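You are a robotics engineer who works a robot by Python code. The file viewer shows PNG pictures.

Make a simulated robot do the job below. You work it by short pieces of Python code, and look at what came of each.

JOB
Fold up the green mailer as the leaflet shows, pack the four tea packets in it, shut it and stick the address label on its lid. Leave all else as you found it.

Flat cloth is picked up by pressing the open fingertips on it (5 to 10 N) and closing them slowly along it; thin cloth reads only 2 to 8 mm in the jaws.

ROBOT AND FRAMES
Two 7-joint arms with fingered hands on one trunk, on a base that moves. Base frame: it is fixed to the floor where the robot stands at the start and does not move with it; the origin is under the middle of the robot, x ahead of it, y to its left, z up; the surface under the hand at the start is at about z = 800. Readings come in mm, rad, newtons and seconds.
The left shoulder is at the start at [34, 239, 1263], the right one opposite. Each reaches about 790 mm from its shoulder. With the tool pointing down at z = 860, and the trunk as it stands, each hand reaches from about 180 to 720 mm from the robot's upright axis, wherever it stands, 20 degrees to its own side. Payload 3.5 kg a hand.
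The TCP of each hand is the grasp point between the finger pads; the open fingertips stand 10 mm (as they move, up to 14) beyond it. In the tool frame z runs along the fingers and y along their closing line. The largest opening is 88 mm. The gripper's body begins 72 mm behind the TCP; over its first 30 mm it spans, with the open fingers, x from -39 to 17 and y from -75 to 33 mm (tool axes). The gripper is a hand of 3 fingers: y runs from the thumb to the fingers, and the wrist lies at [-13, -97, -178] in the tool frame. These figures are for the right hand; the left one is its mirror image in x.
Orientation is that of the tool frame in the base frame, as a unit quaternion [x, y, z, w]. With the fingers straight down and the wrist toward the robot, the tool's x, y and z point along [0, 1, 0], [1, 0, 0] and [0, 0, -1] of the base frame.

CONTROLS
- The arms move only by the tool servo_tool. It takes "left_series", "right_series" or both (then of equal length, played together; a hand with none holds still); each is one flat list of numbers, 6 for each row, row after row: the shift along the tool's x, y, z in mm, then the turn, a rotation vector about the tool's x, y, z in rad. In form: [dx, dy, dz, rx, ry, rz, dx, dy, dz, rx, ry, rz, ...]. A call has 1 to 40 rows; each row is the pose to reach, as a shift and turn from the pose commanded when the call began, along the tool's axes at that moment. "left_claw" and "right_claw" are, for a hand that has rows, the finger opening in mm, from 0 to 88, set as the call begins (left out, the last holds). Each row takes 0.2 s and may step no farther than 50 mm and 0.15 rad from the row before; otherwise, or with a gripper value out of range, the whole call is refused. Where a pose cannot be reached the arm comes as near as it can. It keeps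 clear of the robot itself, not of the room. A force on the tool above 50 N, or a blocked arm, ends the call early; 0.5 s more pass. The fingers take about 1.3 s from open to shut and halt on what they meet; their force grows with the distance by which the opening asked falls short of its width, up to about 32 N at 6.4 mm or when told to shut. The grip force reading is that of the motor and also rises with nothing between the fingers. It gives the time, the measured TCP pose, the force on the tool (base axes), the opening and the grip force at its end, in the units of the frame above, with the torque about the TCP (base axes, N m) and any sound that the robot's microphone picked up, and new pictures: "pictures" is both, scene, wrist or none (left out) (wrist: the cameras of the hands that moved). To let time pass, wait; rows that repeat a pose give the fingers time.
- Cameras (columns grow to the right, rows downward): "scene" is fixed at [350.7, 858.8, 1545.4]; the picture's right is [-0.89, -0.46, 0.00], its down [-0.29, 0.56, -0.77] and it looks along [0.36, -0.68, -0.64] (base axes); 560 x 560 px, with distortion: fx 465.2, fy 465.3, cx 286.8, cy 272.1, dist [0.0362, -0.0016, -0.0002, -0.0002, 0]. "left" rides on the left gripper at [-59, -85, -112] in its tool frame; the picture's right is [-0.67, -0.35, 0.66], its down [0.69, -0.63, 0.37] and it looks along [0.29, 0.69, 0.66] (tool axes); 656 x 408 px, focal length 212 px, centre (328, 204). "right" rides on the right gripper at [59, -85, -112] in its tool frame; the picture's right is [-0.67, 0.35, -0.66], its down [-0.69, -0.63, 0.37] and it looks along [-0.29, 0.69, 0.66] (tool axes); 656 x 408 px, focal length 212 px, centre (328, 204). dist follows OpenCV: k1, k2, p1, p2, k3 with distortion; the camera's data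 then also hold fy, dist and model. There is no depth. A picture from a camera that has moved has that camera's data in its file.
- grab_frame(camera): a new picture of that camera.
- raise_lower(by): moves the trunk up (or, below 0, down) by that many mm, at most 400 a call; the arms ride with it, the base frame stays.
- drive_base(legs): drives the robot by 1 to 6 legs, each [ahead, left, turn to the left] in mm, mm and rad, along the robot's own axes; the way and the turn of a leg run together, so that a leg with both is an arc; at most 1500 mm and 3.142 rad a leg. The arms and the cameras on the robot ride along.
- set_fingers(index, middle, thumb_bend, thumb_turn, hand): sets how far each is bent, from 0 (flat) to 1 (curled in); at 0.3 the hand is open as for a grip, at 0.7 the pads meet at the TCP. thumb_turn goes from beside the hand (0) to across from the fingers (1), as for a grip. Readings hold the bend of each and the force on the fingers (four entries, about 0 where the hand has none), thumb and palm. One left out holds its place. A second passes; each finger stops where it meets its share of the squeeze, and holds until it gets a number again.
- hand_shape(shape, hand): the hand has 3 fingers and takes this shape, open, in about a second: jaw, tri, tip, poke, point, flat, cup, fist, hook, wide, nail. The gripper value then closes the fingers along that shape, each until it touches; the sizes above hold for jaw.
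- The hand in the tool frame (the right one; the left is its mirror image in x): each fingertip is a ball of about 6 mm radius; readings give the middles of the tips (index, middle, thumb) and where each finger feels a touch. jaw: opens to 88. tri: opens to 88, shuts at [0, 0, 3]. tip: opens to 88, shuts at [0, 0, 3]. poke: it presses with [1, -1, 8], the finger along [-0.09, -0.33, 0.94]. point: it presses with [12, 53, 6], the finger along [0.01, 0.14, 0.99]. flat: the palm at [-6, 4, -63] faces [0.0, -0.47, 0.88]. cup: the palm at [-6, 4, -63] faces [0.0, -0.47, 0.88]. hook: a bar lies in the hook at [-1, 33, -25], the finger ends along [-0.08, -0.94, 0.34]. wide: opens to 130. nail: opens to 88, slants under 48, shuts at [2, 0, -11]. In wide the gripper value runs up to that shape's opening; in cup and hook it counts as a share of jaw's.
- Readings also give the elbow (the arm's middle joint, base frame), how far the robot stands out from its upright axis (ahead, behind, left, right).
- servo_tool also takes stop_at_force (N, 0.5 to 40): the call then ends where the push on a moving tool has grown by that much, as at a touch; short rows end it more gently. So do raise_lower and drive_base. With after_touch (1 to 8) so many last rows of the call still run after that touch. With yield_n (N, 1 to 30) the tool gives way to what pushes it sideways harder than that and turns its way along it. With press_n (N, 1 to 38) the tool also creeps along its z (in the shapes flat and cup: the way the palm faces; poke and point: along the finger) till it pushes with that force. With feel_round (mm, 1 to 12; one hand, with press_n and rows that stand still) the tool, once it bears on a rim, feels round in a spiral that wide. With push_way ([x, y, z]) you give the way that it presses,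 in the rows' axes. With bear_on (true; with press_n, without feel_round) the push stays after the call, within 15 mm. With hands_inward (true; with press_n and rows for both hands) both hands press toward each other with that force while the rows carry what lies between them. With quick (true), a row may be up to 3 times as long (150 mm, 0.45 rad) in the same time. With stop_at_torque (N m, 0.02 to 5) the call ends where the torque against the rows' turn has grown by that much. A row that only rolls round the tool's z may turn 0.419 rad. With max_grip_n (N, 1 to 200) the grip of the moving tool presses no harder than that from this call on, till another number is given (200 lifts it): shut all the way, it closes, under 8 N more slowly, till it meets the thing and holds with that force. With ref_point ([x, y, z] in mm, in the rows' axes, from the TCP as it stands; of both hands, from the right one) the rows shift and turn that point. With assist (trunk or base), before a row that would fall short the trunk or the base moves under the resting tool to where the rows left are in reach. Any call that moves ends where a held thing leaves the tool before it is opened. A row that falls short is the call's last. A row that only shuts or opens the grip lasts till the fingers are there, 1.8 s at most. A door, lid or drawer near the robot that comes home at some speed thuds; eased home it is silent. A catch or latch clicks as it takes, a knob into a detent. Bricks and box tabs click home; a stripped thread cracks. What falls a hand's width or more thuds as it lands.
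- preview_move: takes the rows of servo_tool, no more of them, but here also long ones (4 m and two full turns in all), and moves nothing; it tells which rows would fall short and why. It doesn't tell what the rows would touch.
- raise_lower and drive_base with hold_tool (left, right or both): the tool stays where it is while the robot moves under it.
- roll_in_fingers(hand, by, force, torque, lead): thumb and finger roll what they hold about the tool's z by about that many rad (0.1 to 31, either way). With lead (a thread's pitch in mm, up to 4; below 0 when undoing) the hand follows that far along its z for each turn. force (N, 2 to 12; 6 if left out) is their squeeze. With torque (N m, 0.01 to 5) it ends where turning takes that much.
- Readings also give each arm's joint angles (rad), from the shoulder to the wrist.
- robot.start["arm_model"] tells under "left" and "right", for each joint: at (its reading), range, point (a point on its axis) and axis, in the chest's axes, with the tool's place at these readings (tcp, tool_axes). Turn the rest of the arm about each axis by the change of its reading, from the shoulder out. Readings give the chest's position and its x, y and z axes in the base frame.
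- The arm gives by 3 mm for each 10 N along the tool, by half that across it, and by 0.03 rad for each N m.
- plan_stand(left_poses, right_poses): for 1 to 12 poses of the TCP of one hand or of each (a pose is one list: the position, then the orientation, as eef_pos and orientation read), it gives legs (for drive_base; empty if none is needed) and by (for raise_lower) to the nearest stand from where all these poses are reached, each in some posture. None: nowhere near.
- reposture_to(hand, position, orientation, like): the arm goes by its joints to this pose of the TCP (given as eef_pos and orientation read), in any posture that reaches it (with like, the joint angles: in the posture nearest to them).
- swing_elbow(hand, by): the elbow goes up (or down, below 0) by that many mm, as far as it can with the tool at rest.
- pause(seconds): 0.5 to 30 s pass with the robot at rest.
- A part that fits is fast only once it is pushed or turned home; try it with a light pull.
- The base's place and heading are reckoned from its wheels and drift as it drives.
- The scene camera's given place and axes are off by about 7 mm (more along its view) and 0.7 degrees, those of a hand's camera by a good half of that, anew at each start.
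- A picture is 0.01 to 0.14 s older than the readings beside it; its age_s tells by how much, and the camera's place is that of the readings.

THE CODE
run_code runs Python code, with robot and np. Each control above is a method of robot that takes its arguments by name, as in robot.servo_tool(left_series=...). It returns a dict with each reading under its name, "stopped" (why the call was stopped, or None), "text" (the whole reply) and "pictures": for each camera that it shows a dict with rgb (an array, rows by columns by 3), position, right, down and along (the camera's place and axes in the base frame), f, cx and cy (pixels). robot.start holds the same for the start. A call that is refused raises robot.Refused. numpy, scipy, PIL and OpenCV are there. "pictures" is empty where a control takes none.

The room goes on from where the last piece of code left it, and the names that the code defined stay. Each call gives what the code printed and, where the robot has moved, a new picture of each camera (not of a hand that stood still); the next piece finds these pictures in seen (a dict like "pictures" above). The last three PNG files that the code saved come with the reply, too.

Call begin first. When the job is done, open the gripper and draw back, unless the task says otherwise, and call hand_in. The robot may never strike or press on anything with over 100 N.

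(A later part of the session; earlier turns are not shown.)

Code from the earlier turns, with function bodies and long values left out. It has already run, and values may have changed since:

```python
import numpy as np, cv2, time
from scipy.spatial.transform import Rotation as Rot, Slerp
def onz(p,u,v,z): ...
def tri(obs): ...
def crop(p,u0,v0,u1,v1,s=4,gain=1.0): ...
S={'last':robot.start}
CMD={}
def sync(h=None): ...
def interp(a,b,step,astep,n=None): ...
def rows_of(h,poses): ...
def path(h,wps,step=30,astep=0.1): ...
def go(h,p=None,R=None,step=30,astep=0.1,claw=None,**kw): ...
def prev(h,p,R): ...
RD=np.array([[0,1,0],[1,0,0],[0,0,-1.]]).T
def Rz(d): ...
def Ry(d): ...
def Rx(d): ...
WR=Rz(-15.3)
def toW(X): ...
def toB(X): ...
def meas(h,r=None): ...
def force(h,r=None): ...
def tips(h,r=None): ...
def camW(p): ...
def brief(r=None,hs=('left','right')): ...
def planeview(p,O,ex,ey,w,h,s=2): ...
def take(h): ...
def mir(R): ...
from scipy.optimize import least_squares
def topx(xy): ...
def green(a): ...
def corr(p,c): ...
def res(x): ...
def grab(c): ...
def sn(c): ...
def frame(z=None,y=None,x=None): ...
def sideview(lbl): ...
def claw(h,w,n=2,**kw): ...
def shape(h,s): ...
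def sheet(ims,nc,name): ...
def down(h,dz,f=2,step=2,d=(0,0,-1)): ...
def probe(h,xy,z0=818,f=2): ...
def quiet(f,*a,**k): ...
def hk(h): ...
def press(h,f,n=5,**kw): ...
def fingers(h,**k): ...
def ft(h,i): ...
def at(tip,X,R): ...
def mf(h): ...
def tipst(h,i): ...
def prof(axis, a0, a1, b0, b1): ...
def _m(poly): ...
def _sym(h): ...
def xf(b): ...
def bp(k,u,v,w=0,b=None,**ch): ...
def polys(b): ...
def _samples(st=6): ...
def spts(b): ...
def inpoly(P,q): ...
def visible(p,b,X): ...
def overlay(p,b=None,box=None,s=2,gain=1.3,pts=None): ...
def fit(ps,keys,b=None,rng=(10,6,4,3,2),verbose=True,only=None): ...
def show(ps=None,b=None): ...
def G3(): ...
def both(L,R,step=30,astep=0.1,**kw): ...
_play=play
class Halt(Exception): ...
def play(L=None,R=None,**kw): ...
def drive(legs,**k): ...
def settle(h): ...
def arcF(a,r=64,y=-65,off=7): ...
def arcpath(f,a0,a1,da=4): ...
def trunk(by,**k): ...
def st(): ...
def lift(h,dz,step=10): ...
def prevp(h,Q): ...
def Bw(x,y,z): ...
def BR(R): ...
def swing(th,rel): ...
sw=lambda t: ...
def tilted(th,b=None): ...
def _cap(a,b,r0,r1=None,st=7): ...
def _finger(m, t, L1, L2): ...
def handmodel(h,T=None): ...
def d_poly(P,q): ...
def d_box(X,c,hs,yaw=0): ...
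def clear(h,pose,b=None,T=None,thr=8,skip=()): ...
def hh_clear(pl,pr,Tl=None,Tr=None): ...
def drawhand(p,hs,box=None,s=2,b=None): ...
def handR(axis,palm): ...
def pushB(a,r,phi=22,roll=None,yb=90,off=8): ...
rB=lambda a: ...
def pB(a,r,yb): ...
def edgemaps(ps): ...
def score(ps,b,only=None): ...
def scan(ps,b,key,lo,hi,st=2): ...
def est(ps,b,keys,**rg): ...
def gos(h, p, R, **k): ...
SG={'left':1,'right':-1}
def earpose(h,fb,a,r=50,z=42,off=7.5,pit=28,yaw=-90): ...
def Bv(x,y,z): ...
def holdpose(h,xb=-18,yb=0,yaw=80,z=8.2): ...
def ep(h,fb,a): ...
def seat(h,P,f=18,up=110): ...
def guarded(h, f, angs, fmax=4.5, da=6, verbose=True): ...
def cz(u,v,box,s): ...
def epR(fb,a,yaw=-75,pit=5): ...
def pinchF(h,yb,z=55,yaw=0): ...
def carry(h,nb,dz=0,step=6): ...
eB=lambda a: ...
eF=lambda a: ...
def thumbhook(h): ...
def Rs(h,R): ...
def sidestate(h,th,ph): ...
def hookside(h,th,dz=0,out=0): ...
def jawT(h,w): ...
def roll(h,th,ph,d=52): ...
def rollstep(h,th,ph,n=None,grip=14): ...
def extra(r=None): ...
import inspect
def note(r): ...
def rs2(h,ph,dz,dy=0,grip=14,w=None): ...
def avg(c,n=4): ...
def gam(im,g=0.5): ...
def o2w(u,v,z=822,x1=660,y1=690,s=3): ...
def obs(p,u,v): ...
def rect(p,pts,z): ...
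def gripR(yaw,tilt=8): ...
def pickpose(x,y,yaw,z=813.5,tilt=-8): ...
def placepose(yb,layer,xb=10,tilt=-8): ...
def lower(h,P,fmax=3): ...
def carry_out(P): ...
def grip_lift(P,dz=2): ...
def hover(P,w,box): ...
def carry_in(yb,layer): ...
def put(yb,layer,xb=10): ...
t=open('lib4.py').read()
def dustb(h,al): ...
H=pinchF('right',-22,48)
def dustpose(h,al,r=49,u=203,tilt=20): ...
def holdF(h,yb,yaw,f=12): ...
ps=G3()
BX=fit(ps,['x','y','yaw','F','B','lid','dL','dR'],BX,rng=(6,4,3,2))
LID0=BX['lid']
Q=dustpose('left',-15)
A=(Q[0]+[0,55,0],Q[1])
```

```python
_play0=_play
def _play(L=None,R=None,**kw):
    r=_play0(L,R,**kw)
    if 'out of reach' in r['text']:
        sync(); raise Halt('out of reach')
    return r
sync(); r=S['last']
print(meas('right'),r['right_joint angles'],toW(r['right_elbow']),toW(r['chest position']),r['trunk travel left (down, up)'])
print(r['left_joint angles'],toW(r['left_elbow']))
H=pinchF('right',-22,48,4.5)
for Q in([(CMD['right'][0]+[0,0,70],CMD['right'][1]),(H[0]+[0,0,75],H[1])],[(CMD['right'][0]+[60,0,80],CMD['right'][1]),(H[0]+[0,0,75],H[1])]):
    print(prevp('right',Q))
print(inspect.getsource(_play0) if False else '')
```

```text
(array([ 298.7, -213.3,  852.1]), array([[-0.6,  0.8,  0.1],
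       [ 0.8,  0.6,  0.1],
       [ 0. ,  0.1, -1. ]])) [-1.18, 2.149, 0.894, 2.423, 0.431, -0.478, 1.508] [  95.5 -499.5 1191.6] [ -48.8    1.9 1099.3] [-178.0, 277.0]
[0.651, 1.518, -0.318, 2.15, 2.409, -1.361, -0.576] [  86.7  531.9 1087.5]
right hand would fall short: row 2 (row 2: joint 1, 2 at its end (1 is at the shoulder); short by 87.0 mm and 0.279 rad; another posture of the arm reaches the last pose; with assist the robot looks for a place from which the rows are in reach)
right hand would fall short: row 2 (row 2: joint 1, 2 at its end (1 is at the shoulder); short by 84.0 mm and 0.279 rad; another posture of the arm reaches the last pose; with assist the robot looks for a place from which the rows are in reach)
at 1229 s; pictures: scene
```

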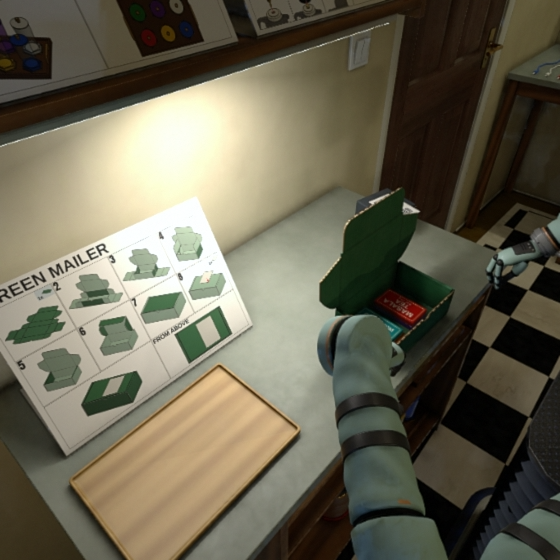

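```python
p,R=CMD['right']
wp=[(p+[0,-20,80],R),(np.array([370,-290,950.]),R)]
print(prevp('right',wp))
for q in wp: gos('right',q[0],q[1],step=20)
for i in range(3):
    r=note(robot.swing_elbow(hand='right',by=-80)); sync('right'); print(r['stopped'],r['right_joint angles'],toW(r['right_elbow']),meas('right')[0])
    if toW(r['right_elbow'])[2]<1020: break
print(prevp('right',[(H[0]+[0,0,75],H[1]),H]))
```

```text
every row is in reach
   >> ['right hand out of reach, approached as far as the arm can: row 1']
None [-0.696, 1.953, 0.757, 2.136, 1.972, -0.536, 0.077] [  43.9 -516.4 1194.9] [ 370.5 -290.7  948.5]
   >> ['right hand out of reach, approached as far as the arm can: row 1']
None [-0.696, 1.953, 0.757, 2.136, 1.972, -0.536, 0.077] [  43.9 -516.4 1194.9] [ 370.5 -290.8  948.5]
   >> ['right hand out of reach, approached as far as the arm can: row 1']
None [-0.696, 1.953, 0.757, 2.136, 1.972, -0.536, 0.077] [  43.9 -516.4 1194.9] [ 370.5 -290.8  948.5]
right hand would fall short: row 1, 2 (row 1: joint 1, 2 at its end (1 is at the shoulder); short by 91.0 mm and 0.209 rad; another posture of the arm reaches the last pose; with assist the robot looks for a place from which the rows are in reach)
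at 1233 s; pictures: scene, right
```

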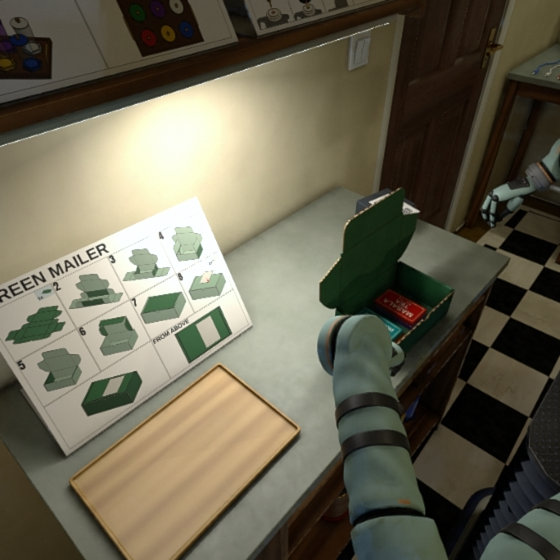

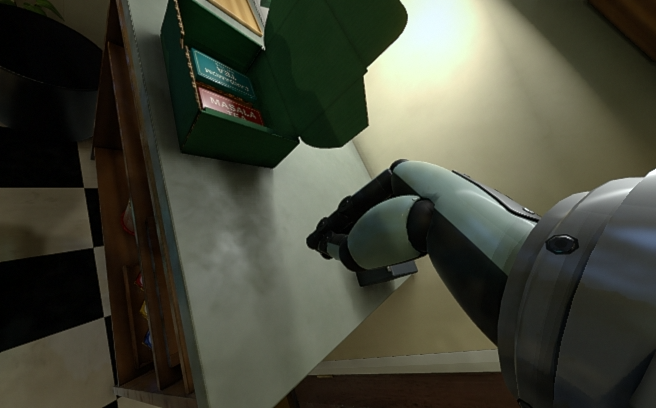

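```python
AM=robot.start['arm_model']
def fk(h,q,r=None):
    r=r or S['last']; m=AM[h]; Rc=np.eye(3); tc=np.zeros(3); pts=[]
    for a,p0,ax,qi in zip(m['at'],m['point'],m['axis'],q):
        p0=np.array(p0,float); Rk=Rot.from_rotvec(np.array(ax)/np.linalg.norm(ax)*(qi-a)).as_matrix(); pts.append(Rc@p0+tc)
        tc=tc+Rc@(p0-Rk@p0); Rc=Rc@Rk
    C=np.array(r['chest axes']).T; c=np.array(r['chest position'])
    return toW(c+C@(Rc@np.array(m['tcp'])+tc)), WR.T@C@Rc@np.array(m['tool_axes']).T, toW(c+np.array(pts)@C.T)
q0=np.array(S['last']['right_joint angles']); print(fk('right',q0),meas('right'))
def ik(h,P,like,w=3.0):
    lo,hi=np.array(AM[h]['range']).T
    def res(q):
        p,R,_=fk(h,q); return np.r_[p-P[0],200*Rot.from_matrix(R.T@P[1]).as_rotvec(),w*(q-like)]
    so=least_squares(res,np.clip(like,lo+.01,hi-.01),bounds=(lo,hi)); return so.x,np.linalg.norm(so.fun[:6])
like=np.array([0.85,0.75,-0.55,1.86,1.9,-1.67,-0.13])
Pn=(np.array([370,-290,975.]),CMD['right'][1])
q1,e=ik('right',Pn,like); np.set_printoptions(precision=2); print(q1,e); np.set_printoptions(precision=1)
for t in np.linspace(0,1,9):
    p,R,pts=fk('right',q0+(q1-q0)*t); print(round(t,2),p,'elbow',pts[3],'wrist',pts[5],clear('right',(p,R),BX,thr=50))
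```

```text
(array([ 368.2, -290.1,  949.8]), array([[-0.6,  0.8,  0.1],
       [ 0.8,  0.6,  0.1],
       [ 0. ,  0.1, -1. ]]), array([[ -10.7, -171.1, 1092.8],
       [ -21.8, -237.2, 1099.8],
       [ -10.2, -321.6, 1130.2],
       [  45.3, -515.9, 1196.6],
       [ 133.4, -485.7, 1173.5],
       [ 281.6, -375.8, 1112.1],
       [ 312.1, -351.5, 1073.3]])) (array([ 370.5, -290.8,  948.5]), array([[-0.6,  0.8,  0.1],
       [ 0.8,  0.6,  0.1],
       [ 0. ,  0.1, -1. ]]))
[ 0.41  1.14  0.24  2.19  1.93 -1.65  0.53] 0.0768960645770759
0.0 [ 368.2 -290.1  949.8] elbow [  45.3 -515.9 1196.6] wrist [ 281.6 -375.8 1112.1] 
0.12 [ 363.9 -312.9  961.9] elbow [  24.6 -525.8 1178.9] wrist [ 273.  -391.7 1125.3] 
0.25 [ 358.9 -329.5  969.3] elbow [   9.8 -533.5 1155. ] wrist [ 265.5 -404.2 1133.2] 
0.38 [ 354.8 -339.3  972.7] elbow [   2.2 -538.7 1126.3] wrist [ 260.2 -412.6 1136.6] 
0.5 [ 352.6 -342.3  973.1] elbow [   2.6 -540.6 1094.8] wrist [ 258.3 -416.4 1136.8] 
0.62 [ 353.  -338.5  972. ] elbow [  11.3 -538.8 1062.4] wrist [ 260.1 -414.9 1135.4] 
0.75 [ 356.3 -328.1  970.9] elbow [  27.9 -532.6 1031.3] wrist [ 265.5 -407.7 1133.9] 
0.88 [ 362.2 -311.7  971.4] elbow [  51.8 -521.8 1003.4] wrist [ 273.9 -394.7 1134.2] 
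1.0 [ 370.1 -290.   975. ] elbow [  81.7 -506.   980.4] wrist [ 284.  -375.7 1137.5]
at 1233 s; pictures: none, as the robot has not moved
```

```python
def repost(h,P,like):
    r=note(robot.reposture_to(hand=h,position=[float(v) for v in toB(P[0])],orientation=[float(v) for v in Rot.from_matrix(WR@P[1]).as_quat()],like=[float(v) for v in like])); sync(h)
    print(r['stopped'],r[h+'_joint angles'],toW(r[h+'_elbow']),meas(h)[0])
repost('right',Pn,q1)
print(prevp('right',[(H[0]+[0,0,75],H[1]),H]))
```

```text
None [0.389, 1.21, 0.23, 2.197, 1.929, -1.576, 0.524] [  75.4 -516.6  994.6] [ 371.1 -290.9  975. ]
every row is in reach
at 1235 s; pictures: scene, right
```

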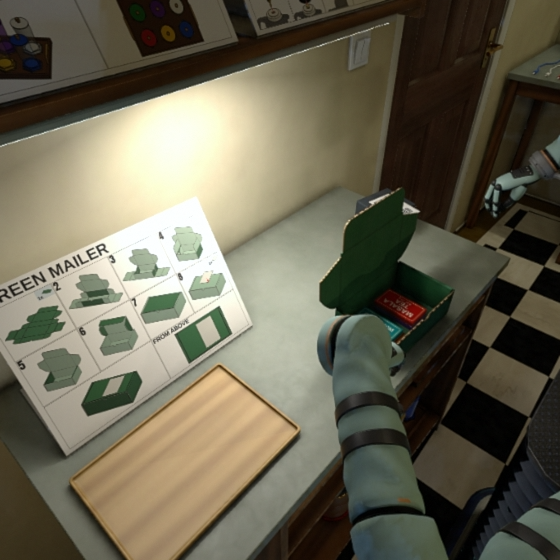

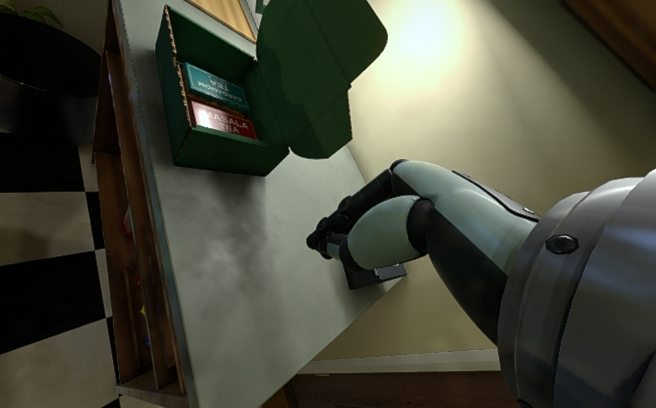

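```python
ps=G3(); BX=fit(ps,['x','y','yaw','F','B','lid','dL','dR'],BX,rng=(5,4,3,2))
holdF('right',-22,4.5)
ps=G3(); BX=fit(ps,['x','y','yaw','F','B','lid','dL','dR'],BX,rng=(6,4,3,2)); LID0=BX['lid']
Q=dustpose('left',-15); A=(Q[0]+[0,55,0],Q[1])
for q in path('left',[(A[0]+[-20,50,10],A[1]),A,Q],15):
    c=clear('left',q,BX,jawT('left',88),thr=10)
    if c: print(q[0],c)
print(prevp('left',[A]+[dustpose('left',a) for a in(-15,0,45,90,120)]))
```

```text
fit {'x': 427.2, 'y': -0.4, 'yaw': -2.6, 'F': 87.8, 'B': 85.9, 'lid': 2.3, 'dL': 4.7, 'dR': 1.6} n 1610 {'F': 241, 'B': 141, 'lid': 225, 'dL': 87, 'dR': 117} med 0.26
[ 0.  -0.1 -0.2]
[ 0.2  0.1 -0.2] 0.0 [16.7, 11.1, 0.0, 0.0, 27.9, 0.0]
[-1.5 -1.1 11.4] [-0.8 -0.1 -1.9] [17.6, 11.7, 0.0, 0.0, 30.1, 0.0]
fit {'x': 425.3, 'y': -0.2, 'yaw': -3.0, 'F': 87.5, 'B': 86.7, 'lid': 1.3, 'dL': 3.9, 'dR': 0.5} n 1253 {'F': 195, 'B': 121, 'lid': 174, 'dL': 68, 'dR': 91} med 0.36
every row is in reach
at 1246 s; pictures: scene, right
```

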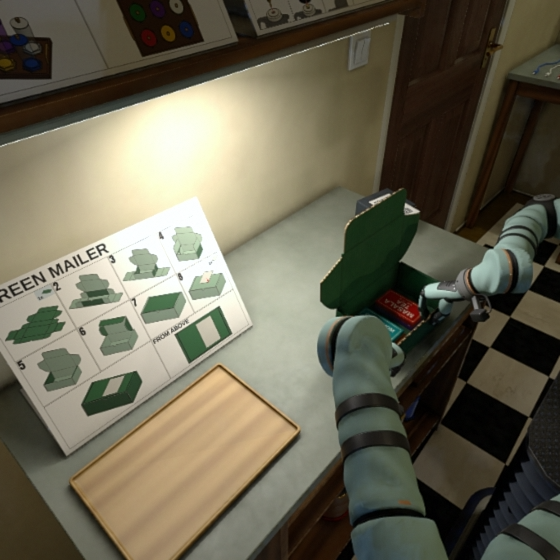

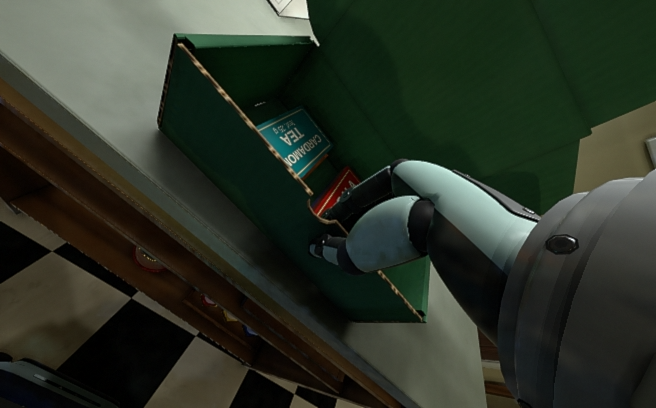

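```python
gos('left',A[0]+[-20,50,10],A[1],step=30,claw=88); gos('left',A[0],A[1],step=20); settle('left'); gos('left',Q[0],Q[1],step=10)
print(mf('left'),toW(S['last']['left_elbow']),S['last']['left_joint angles'])
a=guarded('left',lambda a:dustpose('left',a),[-15,0,15,30,45,60],fmax=4.5,da=5)
ps=G3(); b=fit(ps,['x','y','yaw','lid','dL'],dustb('left',60),rng=(8,5,3,2)); show(ps,b)
```

```text
[-0.3 -0.3 -0.2] [178.3 423.5 932.1] [0.778, 0.81, -0.276, 1.461, 2.327, -1.243, 0.611]
  0 [0.6 0.1 0. ] [0.2, 0.0, 0.0, 0.0, 0.0, 0.1] elb z 936
  15 [ 1.5  0.6 -0.5] [1.4, 0.2, 0.1, 0.0, 0.0, 0.0] elb z 925
  30 [2.4 1.2 0.4] [2.6, 0.0, 0.1, 0.0, 0.0, 0.0] elb z 925
  45 [ 1.3  1.3 -0.2] [2.4, 0.0, 0.1, 0.1, 0.0, 0.1] elb z 921
  60 [1.7 1.6 0.1] [2.1, 0.0, 0.0, 0.0, 0.0, 0.1] elb z 917
fit {'x': 424.6, 'y': -0.1, 'yaw': -3.4, 'lid': 15.1, 'dL': 54.0} n 1476 {'lid': 213, 'dL': 93} med 0.49
at 1263 s; pictures: scene, left, a.png, b.png, c.png
```

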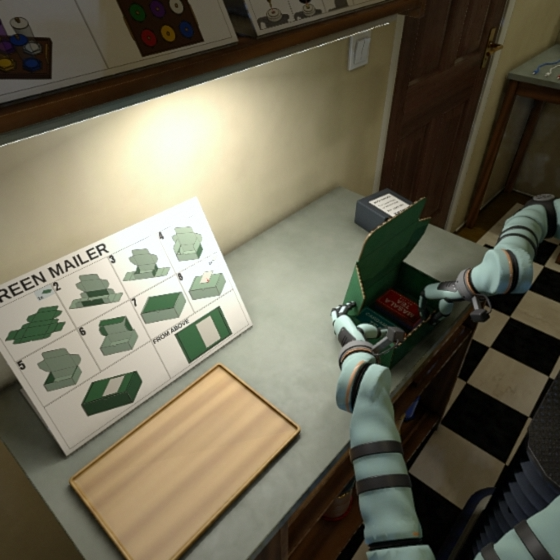

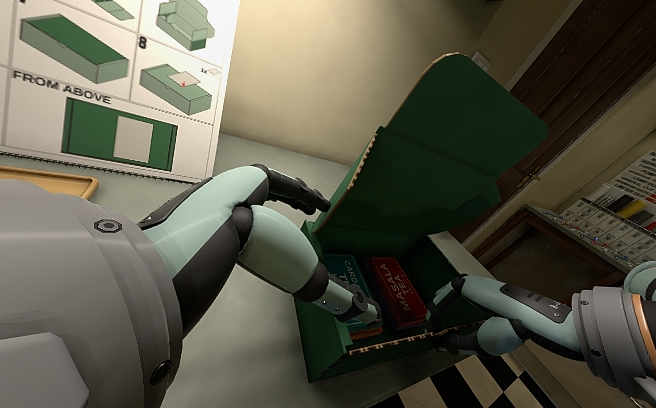

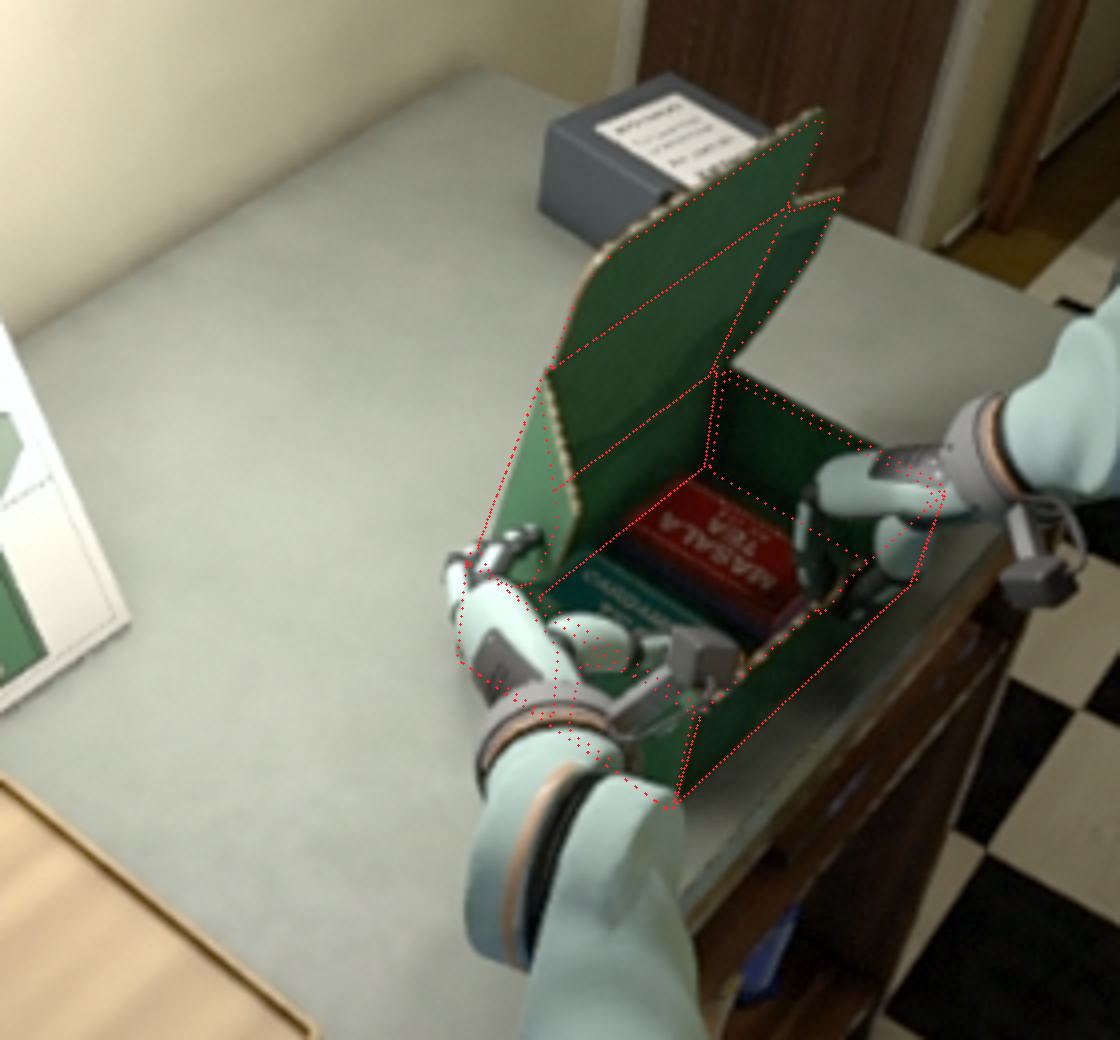

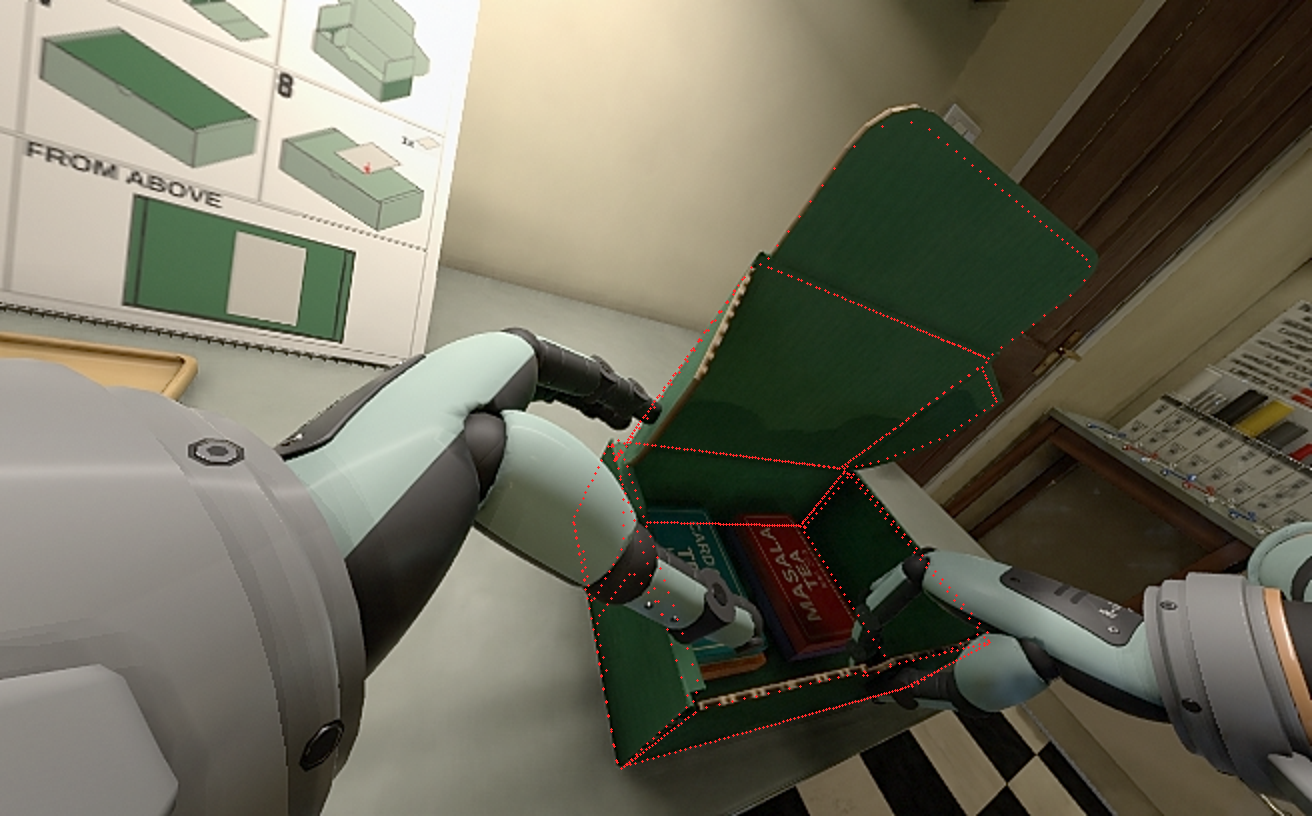

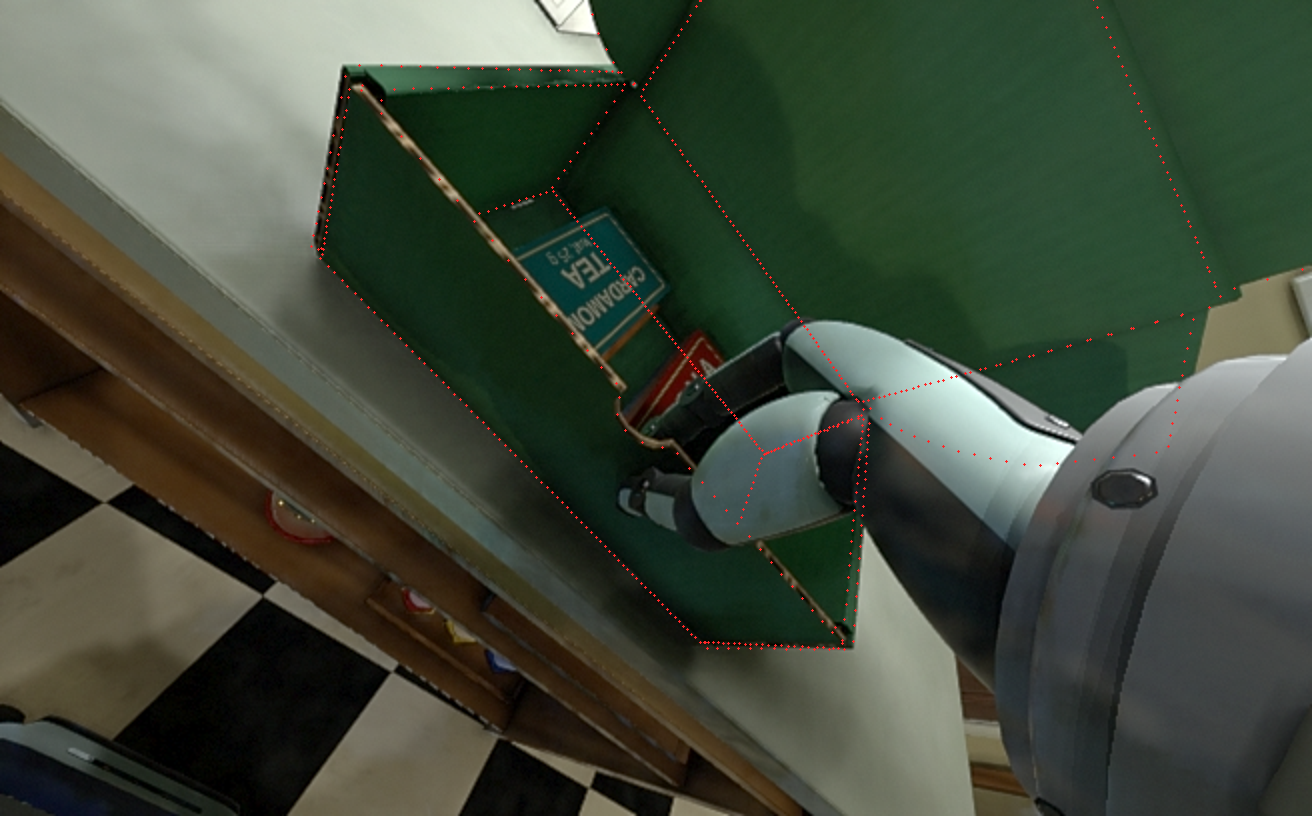

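```python
b=fit(ps,['x','y','yaw','pitch','B','lid','dL'],b,rng=(5,3,2))
a=guarded('left',lambda a:dustpose('left',a),[60,75,90,100,108],fmax=4.5,da=5)
ps=G3(); b=fit(ps,['x','y','yaw','B','lid','dL'],dict(b,lid=3,dL=105,pitch=0),rng=(10,7,5,3,2)); show(ps,b)
```

```text
fit {'x': 425.6, 'y': 0.4, 'yaw': -3.2, 'pitch': -0.8, 'B': 91.4, 'lid': 7.7, 'dL': 52.3} n 1567 {'B': 154, 'lid': 236, 'dL': 95} med 0.46
  75 [ 1.6  1.8 -0.5] [1.9, 0.0, 0.1, 0.0, 0.1, 0.1] elb z 890
  90 [ 0.8  1.7 -0.6] [1.6, 0.1, 0.0, 0.0, 0.0, 0.1] elb z 858
  100 [-0.1  1.9  0.3] [1.9, 0.0, 0.0, 0.1, 0.0, 0.0] elb z 842
  108 [-0.2  1.7 -0.8] [1.6, 0.0, 0.0, 0.0, 0.0, 0.0] elb z 829
fit {'x': 426.2, 'y': -0.6, 'yaw': -3.1, 'B': 91.8, 'lid': -3.2, 'dL': 115.8} n 1447 {'B': 117, 'lid': 228, 'dL': 99} med 0.31
at 1272 s; pictures: scene, left, a.png, b.png, c.png
```

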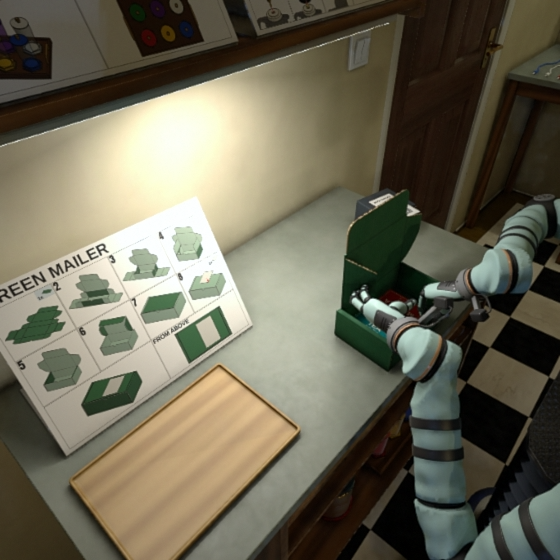

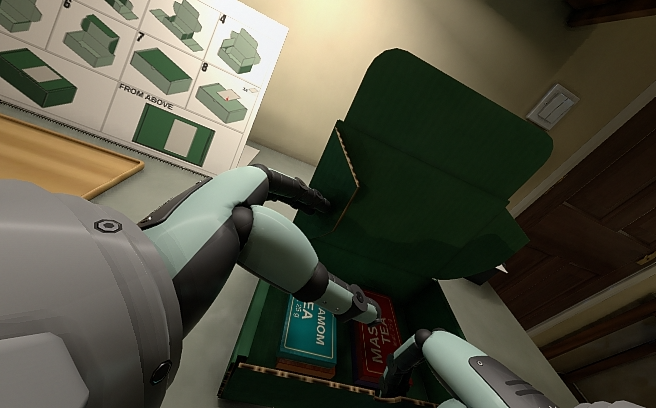

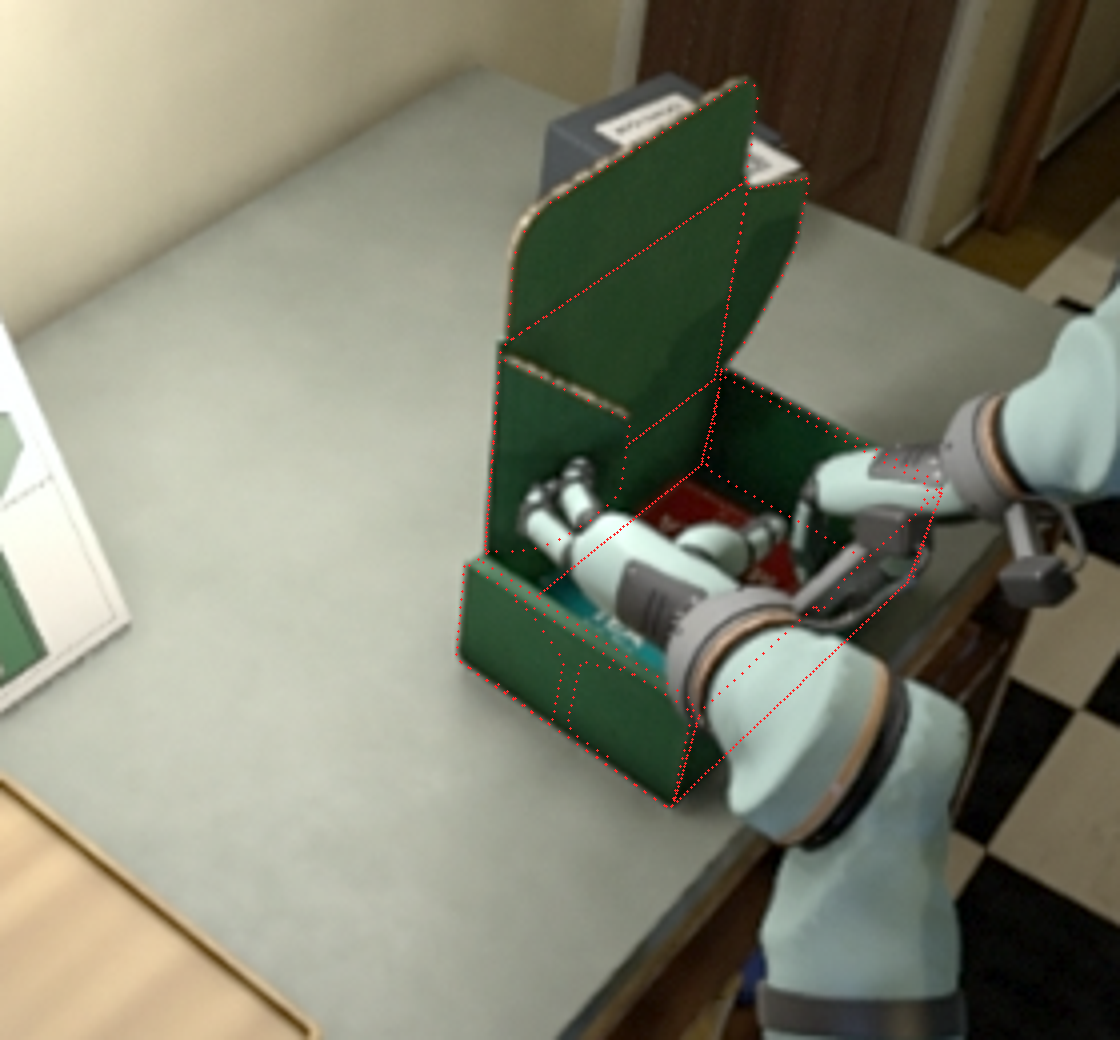

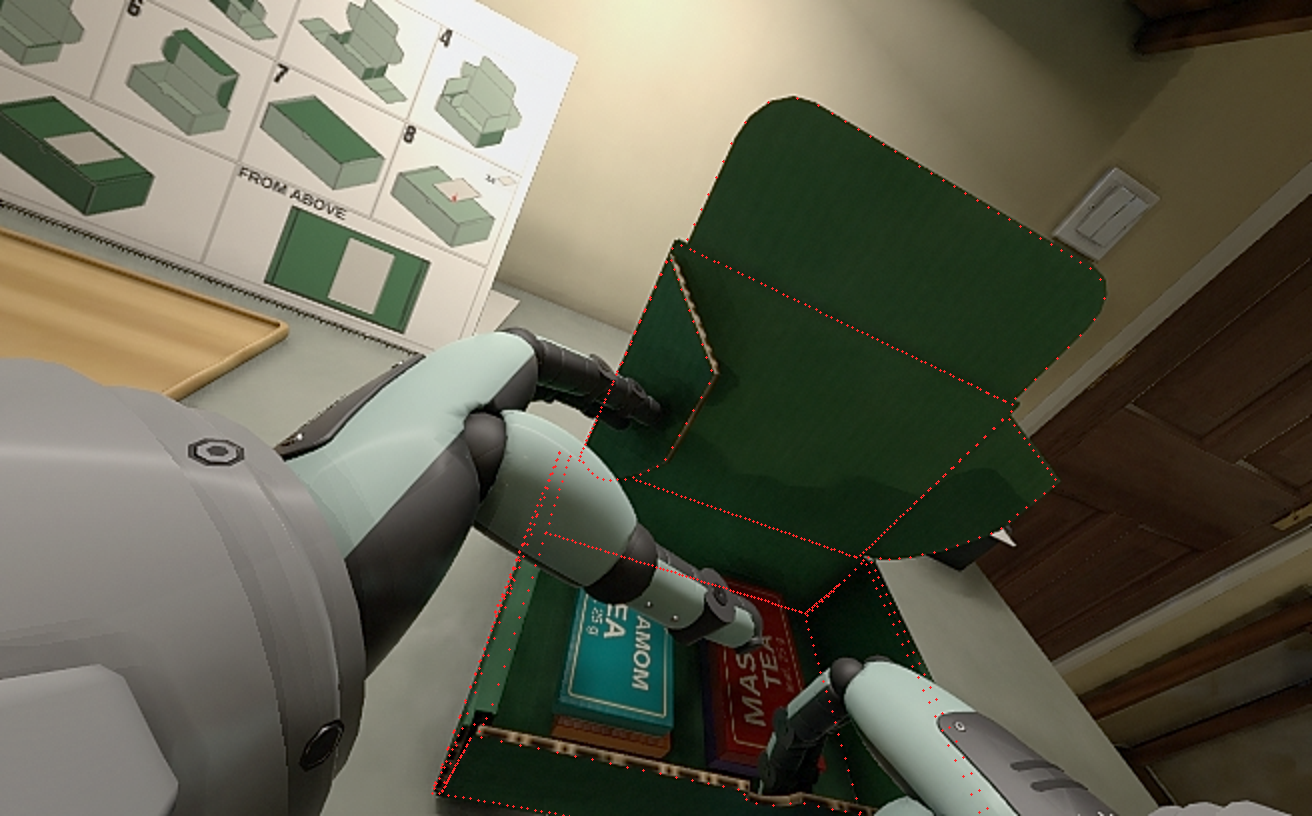

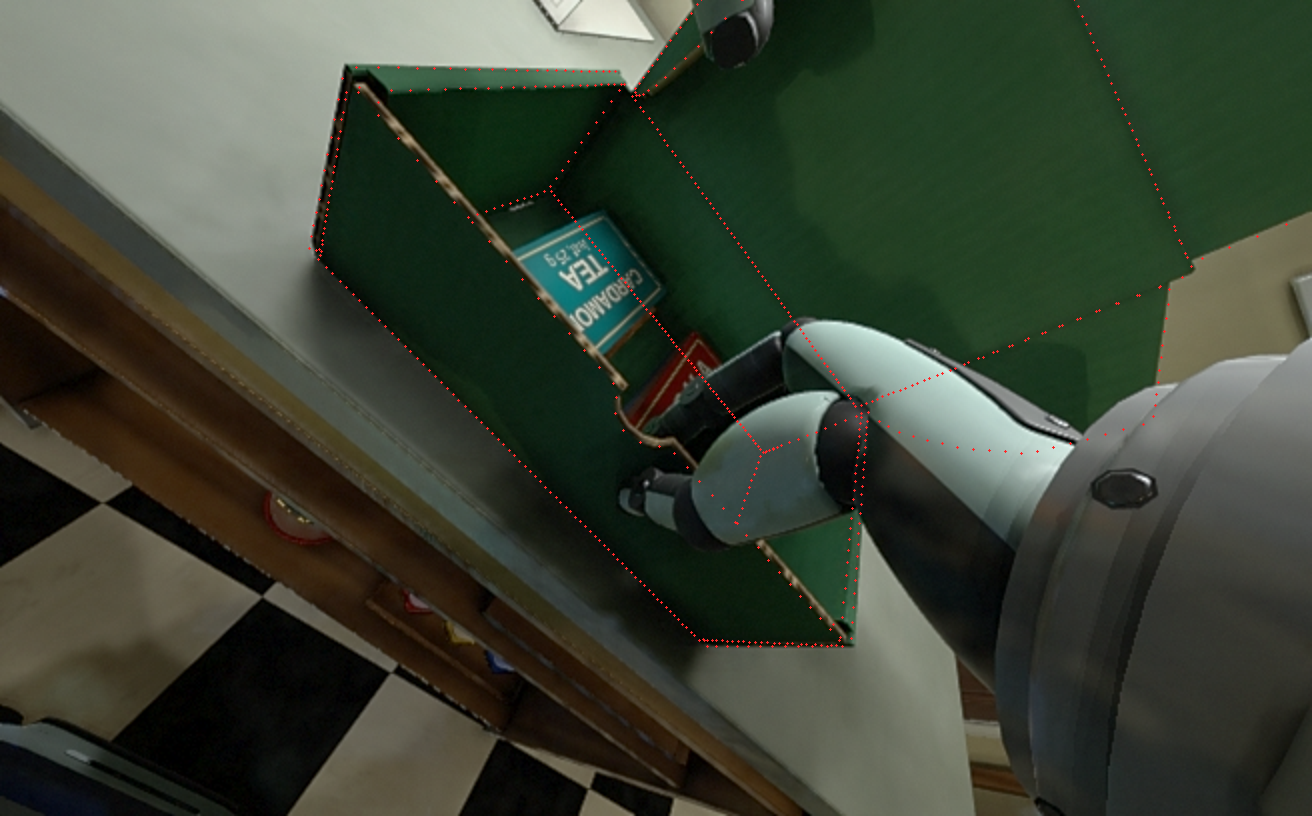

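```python
a=guarded('left',lambda a:dustpose('left',a),[108,95,85,75,62],fmax=4.5,da=5)
gos('left',CMD['left'][0]+[-5,30,0],None,step=15)
ps=G3(); b=est(ps,dict(b,lid=2,B=90,dL=85),['x','y','yaw','B','lid','dL','dR'],dL=(66,104)); show(ps,b)
```

```text
95 [-0.5  0.7  0.2] [0.7, 0.0, 0.1, 0.0, 0.0, 0.0] elb z 849
  85 [0.2 0.  0.1] [0.0, 0.1, 0.0, 0.1, 0.0, 0.0] elb z 866
  75 [ 0.1 -0.2 -0.1] [0.1, 0.0, 0.1, 0.0, 0.0, 0.0] elb z 890
  62 [-0.3  0.1 -0.2] [0.0, 0.0, 0.0, 0.1, 0.0, 0.0] elb z 923
fit {'x': 426.4, 'y': -0.8, 'yaw': -3.1, 'B': 89.6, 'lid': 2.1, 'dL': 84.3, 'dR': 2.0} n 1602 {'B': 135, 'lid': 239, 'dL': 112, 'dR': 109} med 0.41
at 1280 s; pictures: scene, left, a.png, b.png, c.png
```

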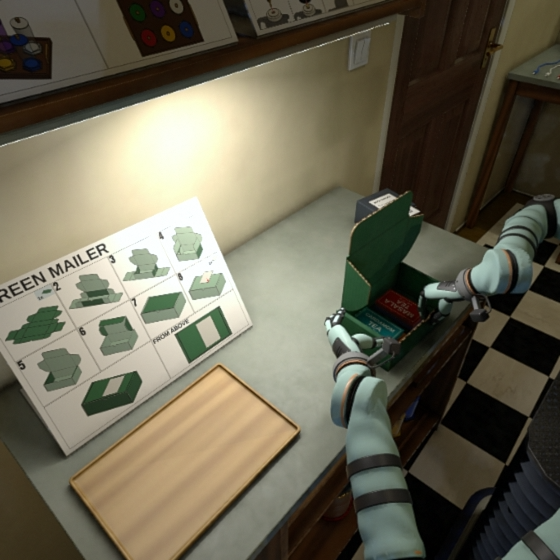

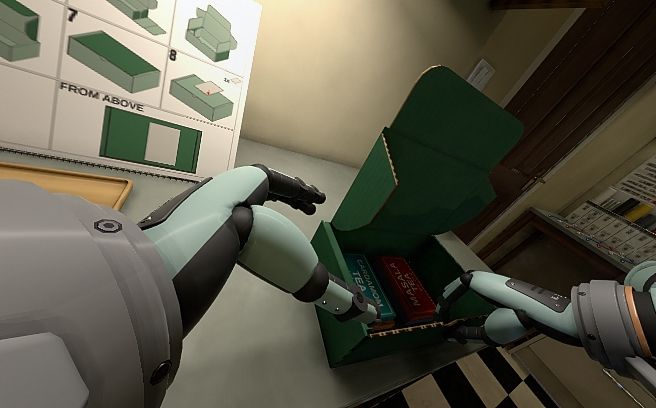

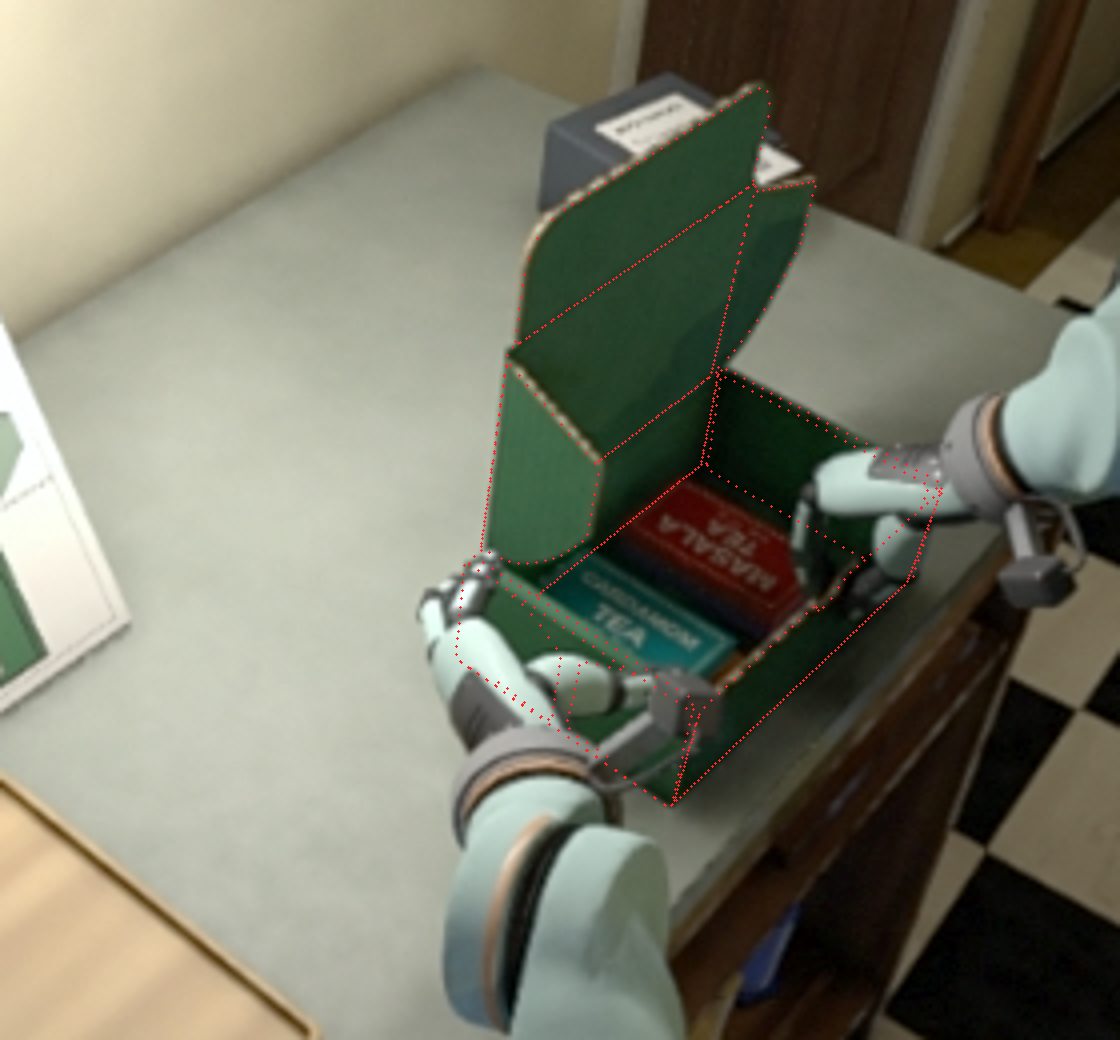

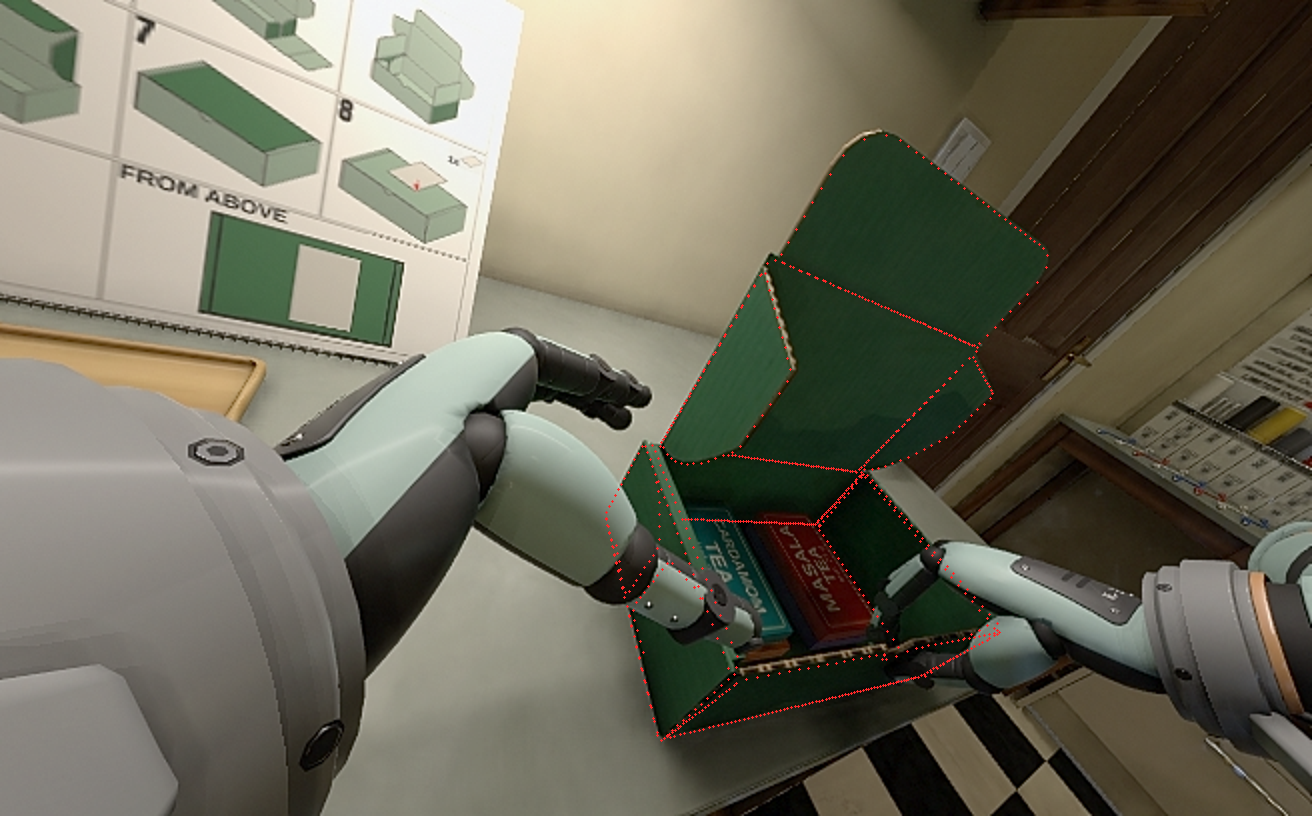

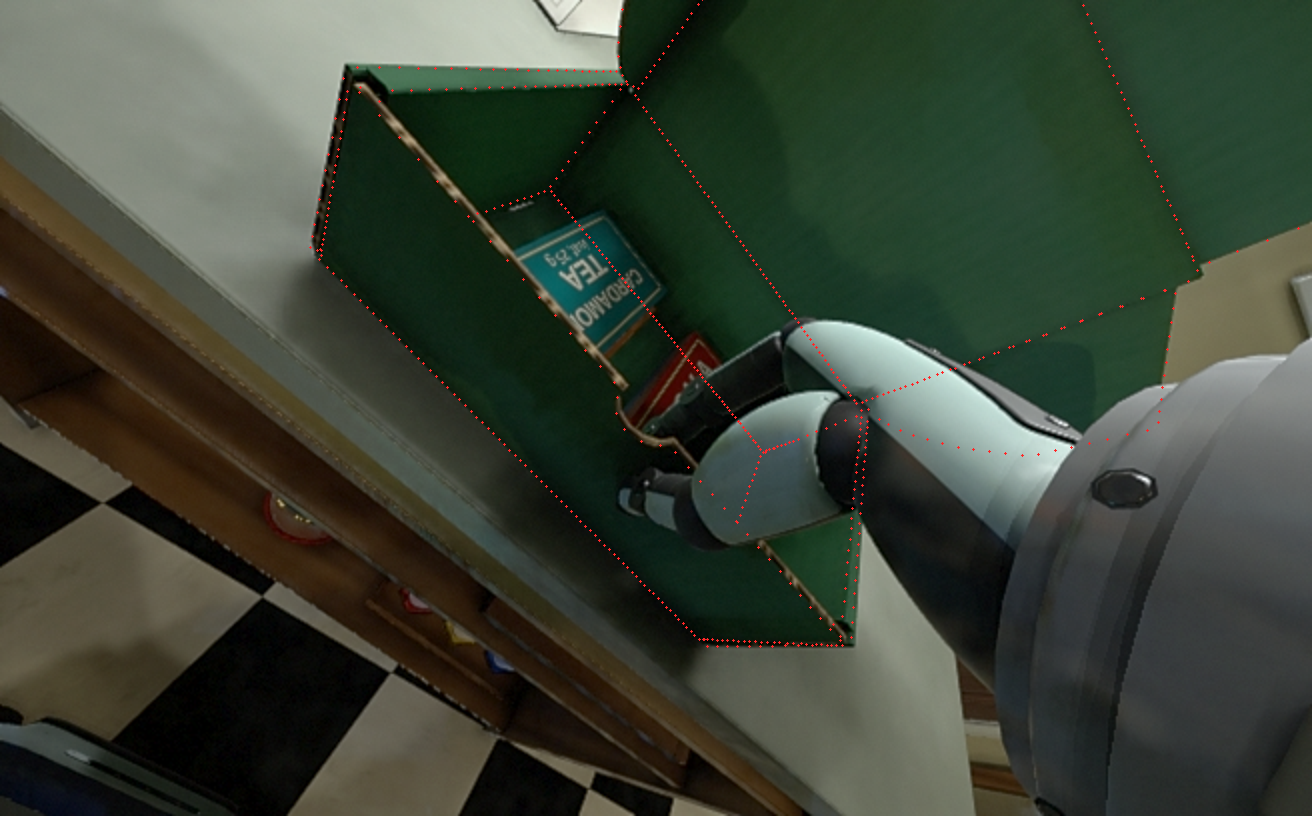

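```python
BX=dict(b)
def unholdF(h):
    sync(h); _play(**{hk(h):[CMD[h]]*2}); print('unloaded',mf(h))
    _play(**{hk(h):[CMD[h]]*3},**{h+'_claw':34}); sync(h)
    lift(h,70,12)
def checkpath(h,wp,b=None,T=None,thr=10,step=20):
    o='left' if h=='right' else 'right'; bad=False
    for q in path(h,wp,step):
        c=clear(h,q,b or BX,T,thr=thr); d=hh_clear(q,CMD[o],T,None) if h=='left' else hh_clear(CMD[o],q,None,T)
        if c or d[0]<20: print('  path',q[0],c,d); bad=True
    t=prevp(h,wp)
    if 'every row' not in t: print('  ',t); bad=True
    return not bad
unholdF('right')
LID0=BX['lid']
Q=dustpose('right',-15); A=(Q[0]+[0,-55,0],Q[1]); A2=(A[0]+[-60,-40,10],A[1])
wp=[(np.array([380,-170,945.]),mir(Rz(-30)@Ry(-15)@RD)),A2,A]
print(checkpath('right',wp,T=jawT('right',88)))
H=pinchF('left',22,48,0)
```

```text
unloaded [-0.6  2.2 11. ]
  !! right off by 6.8 mm 0.000 rad
True
at 1286 s; pictures: scene, right
```

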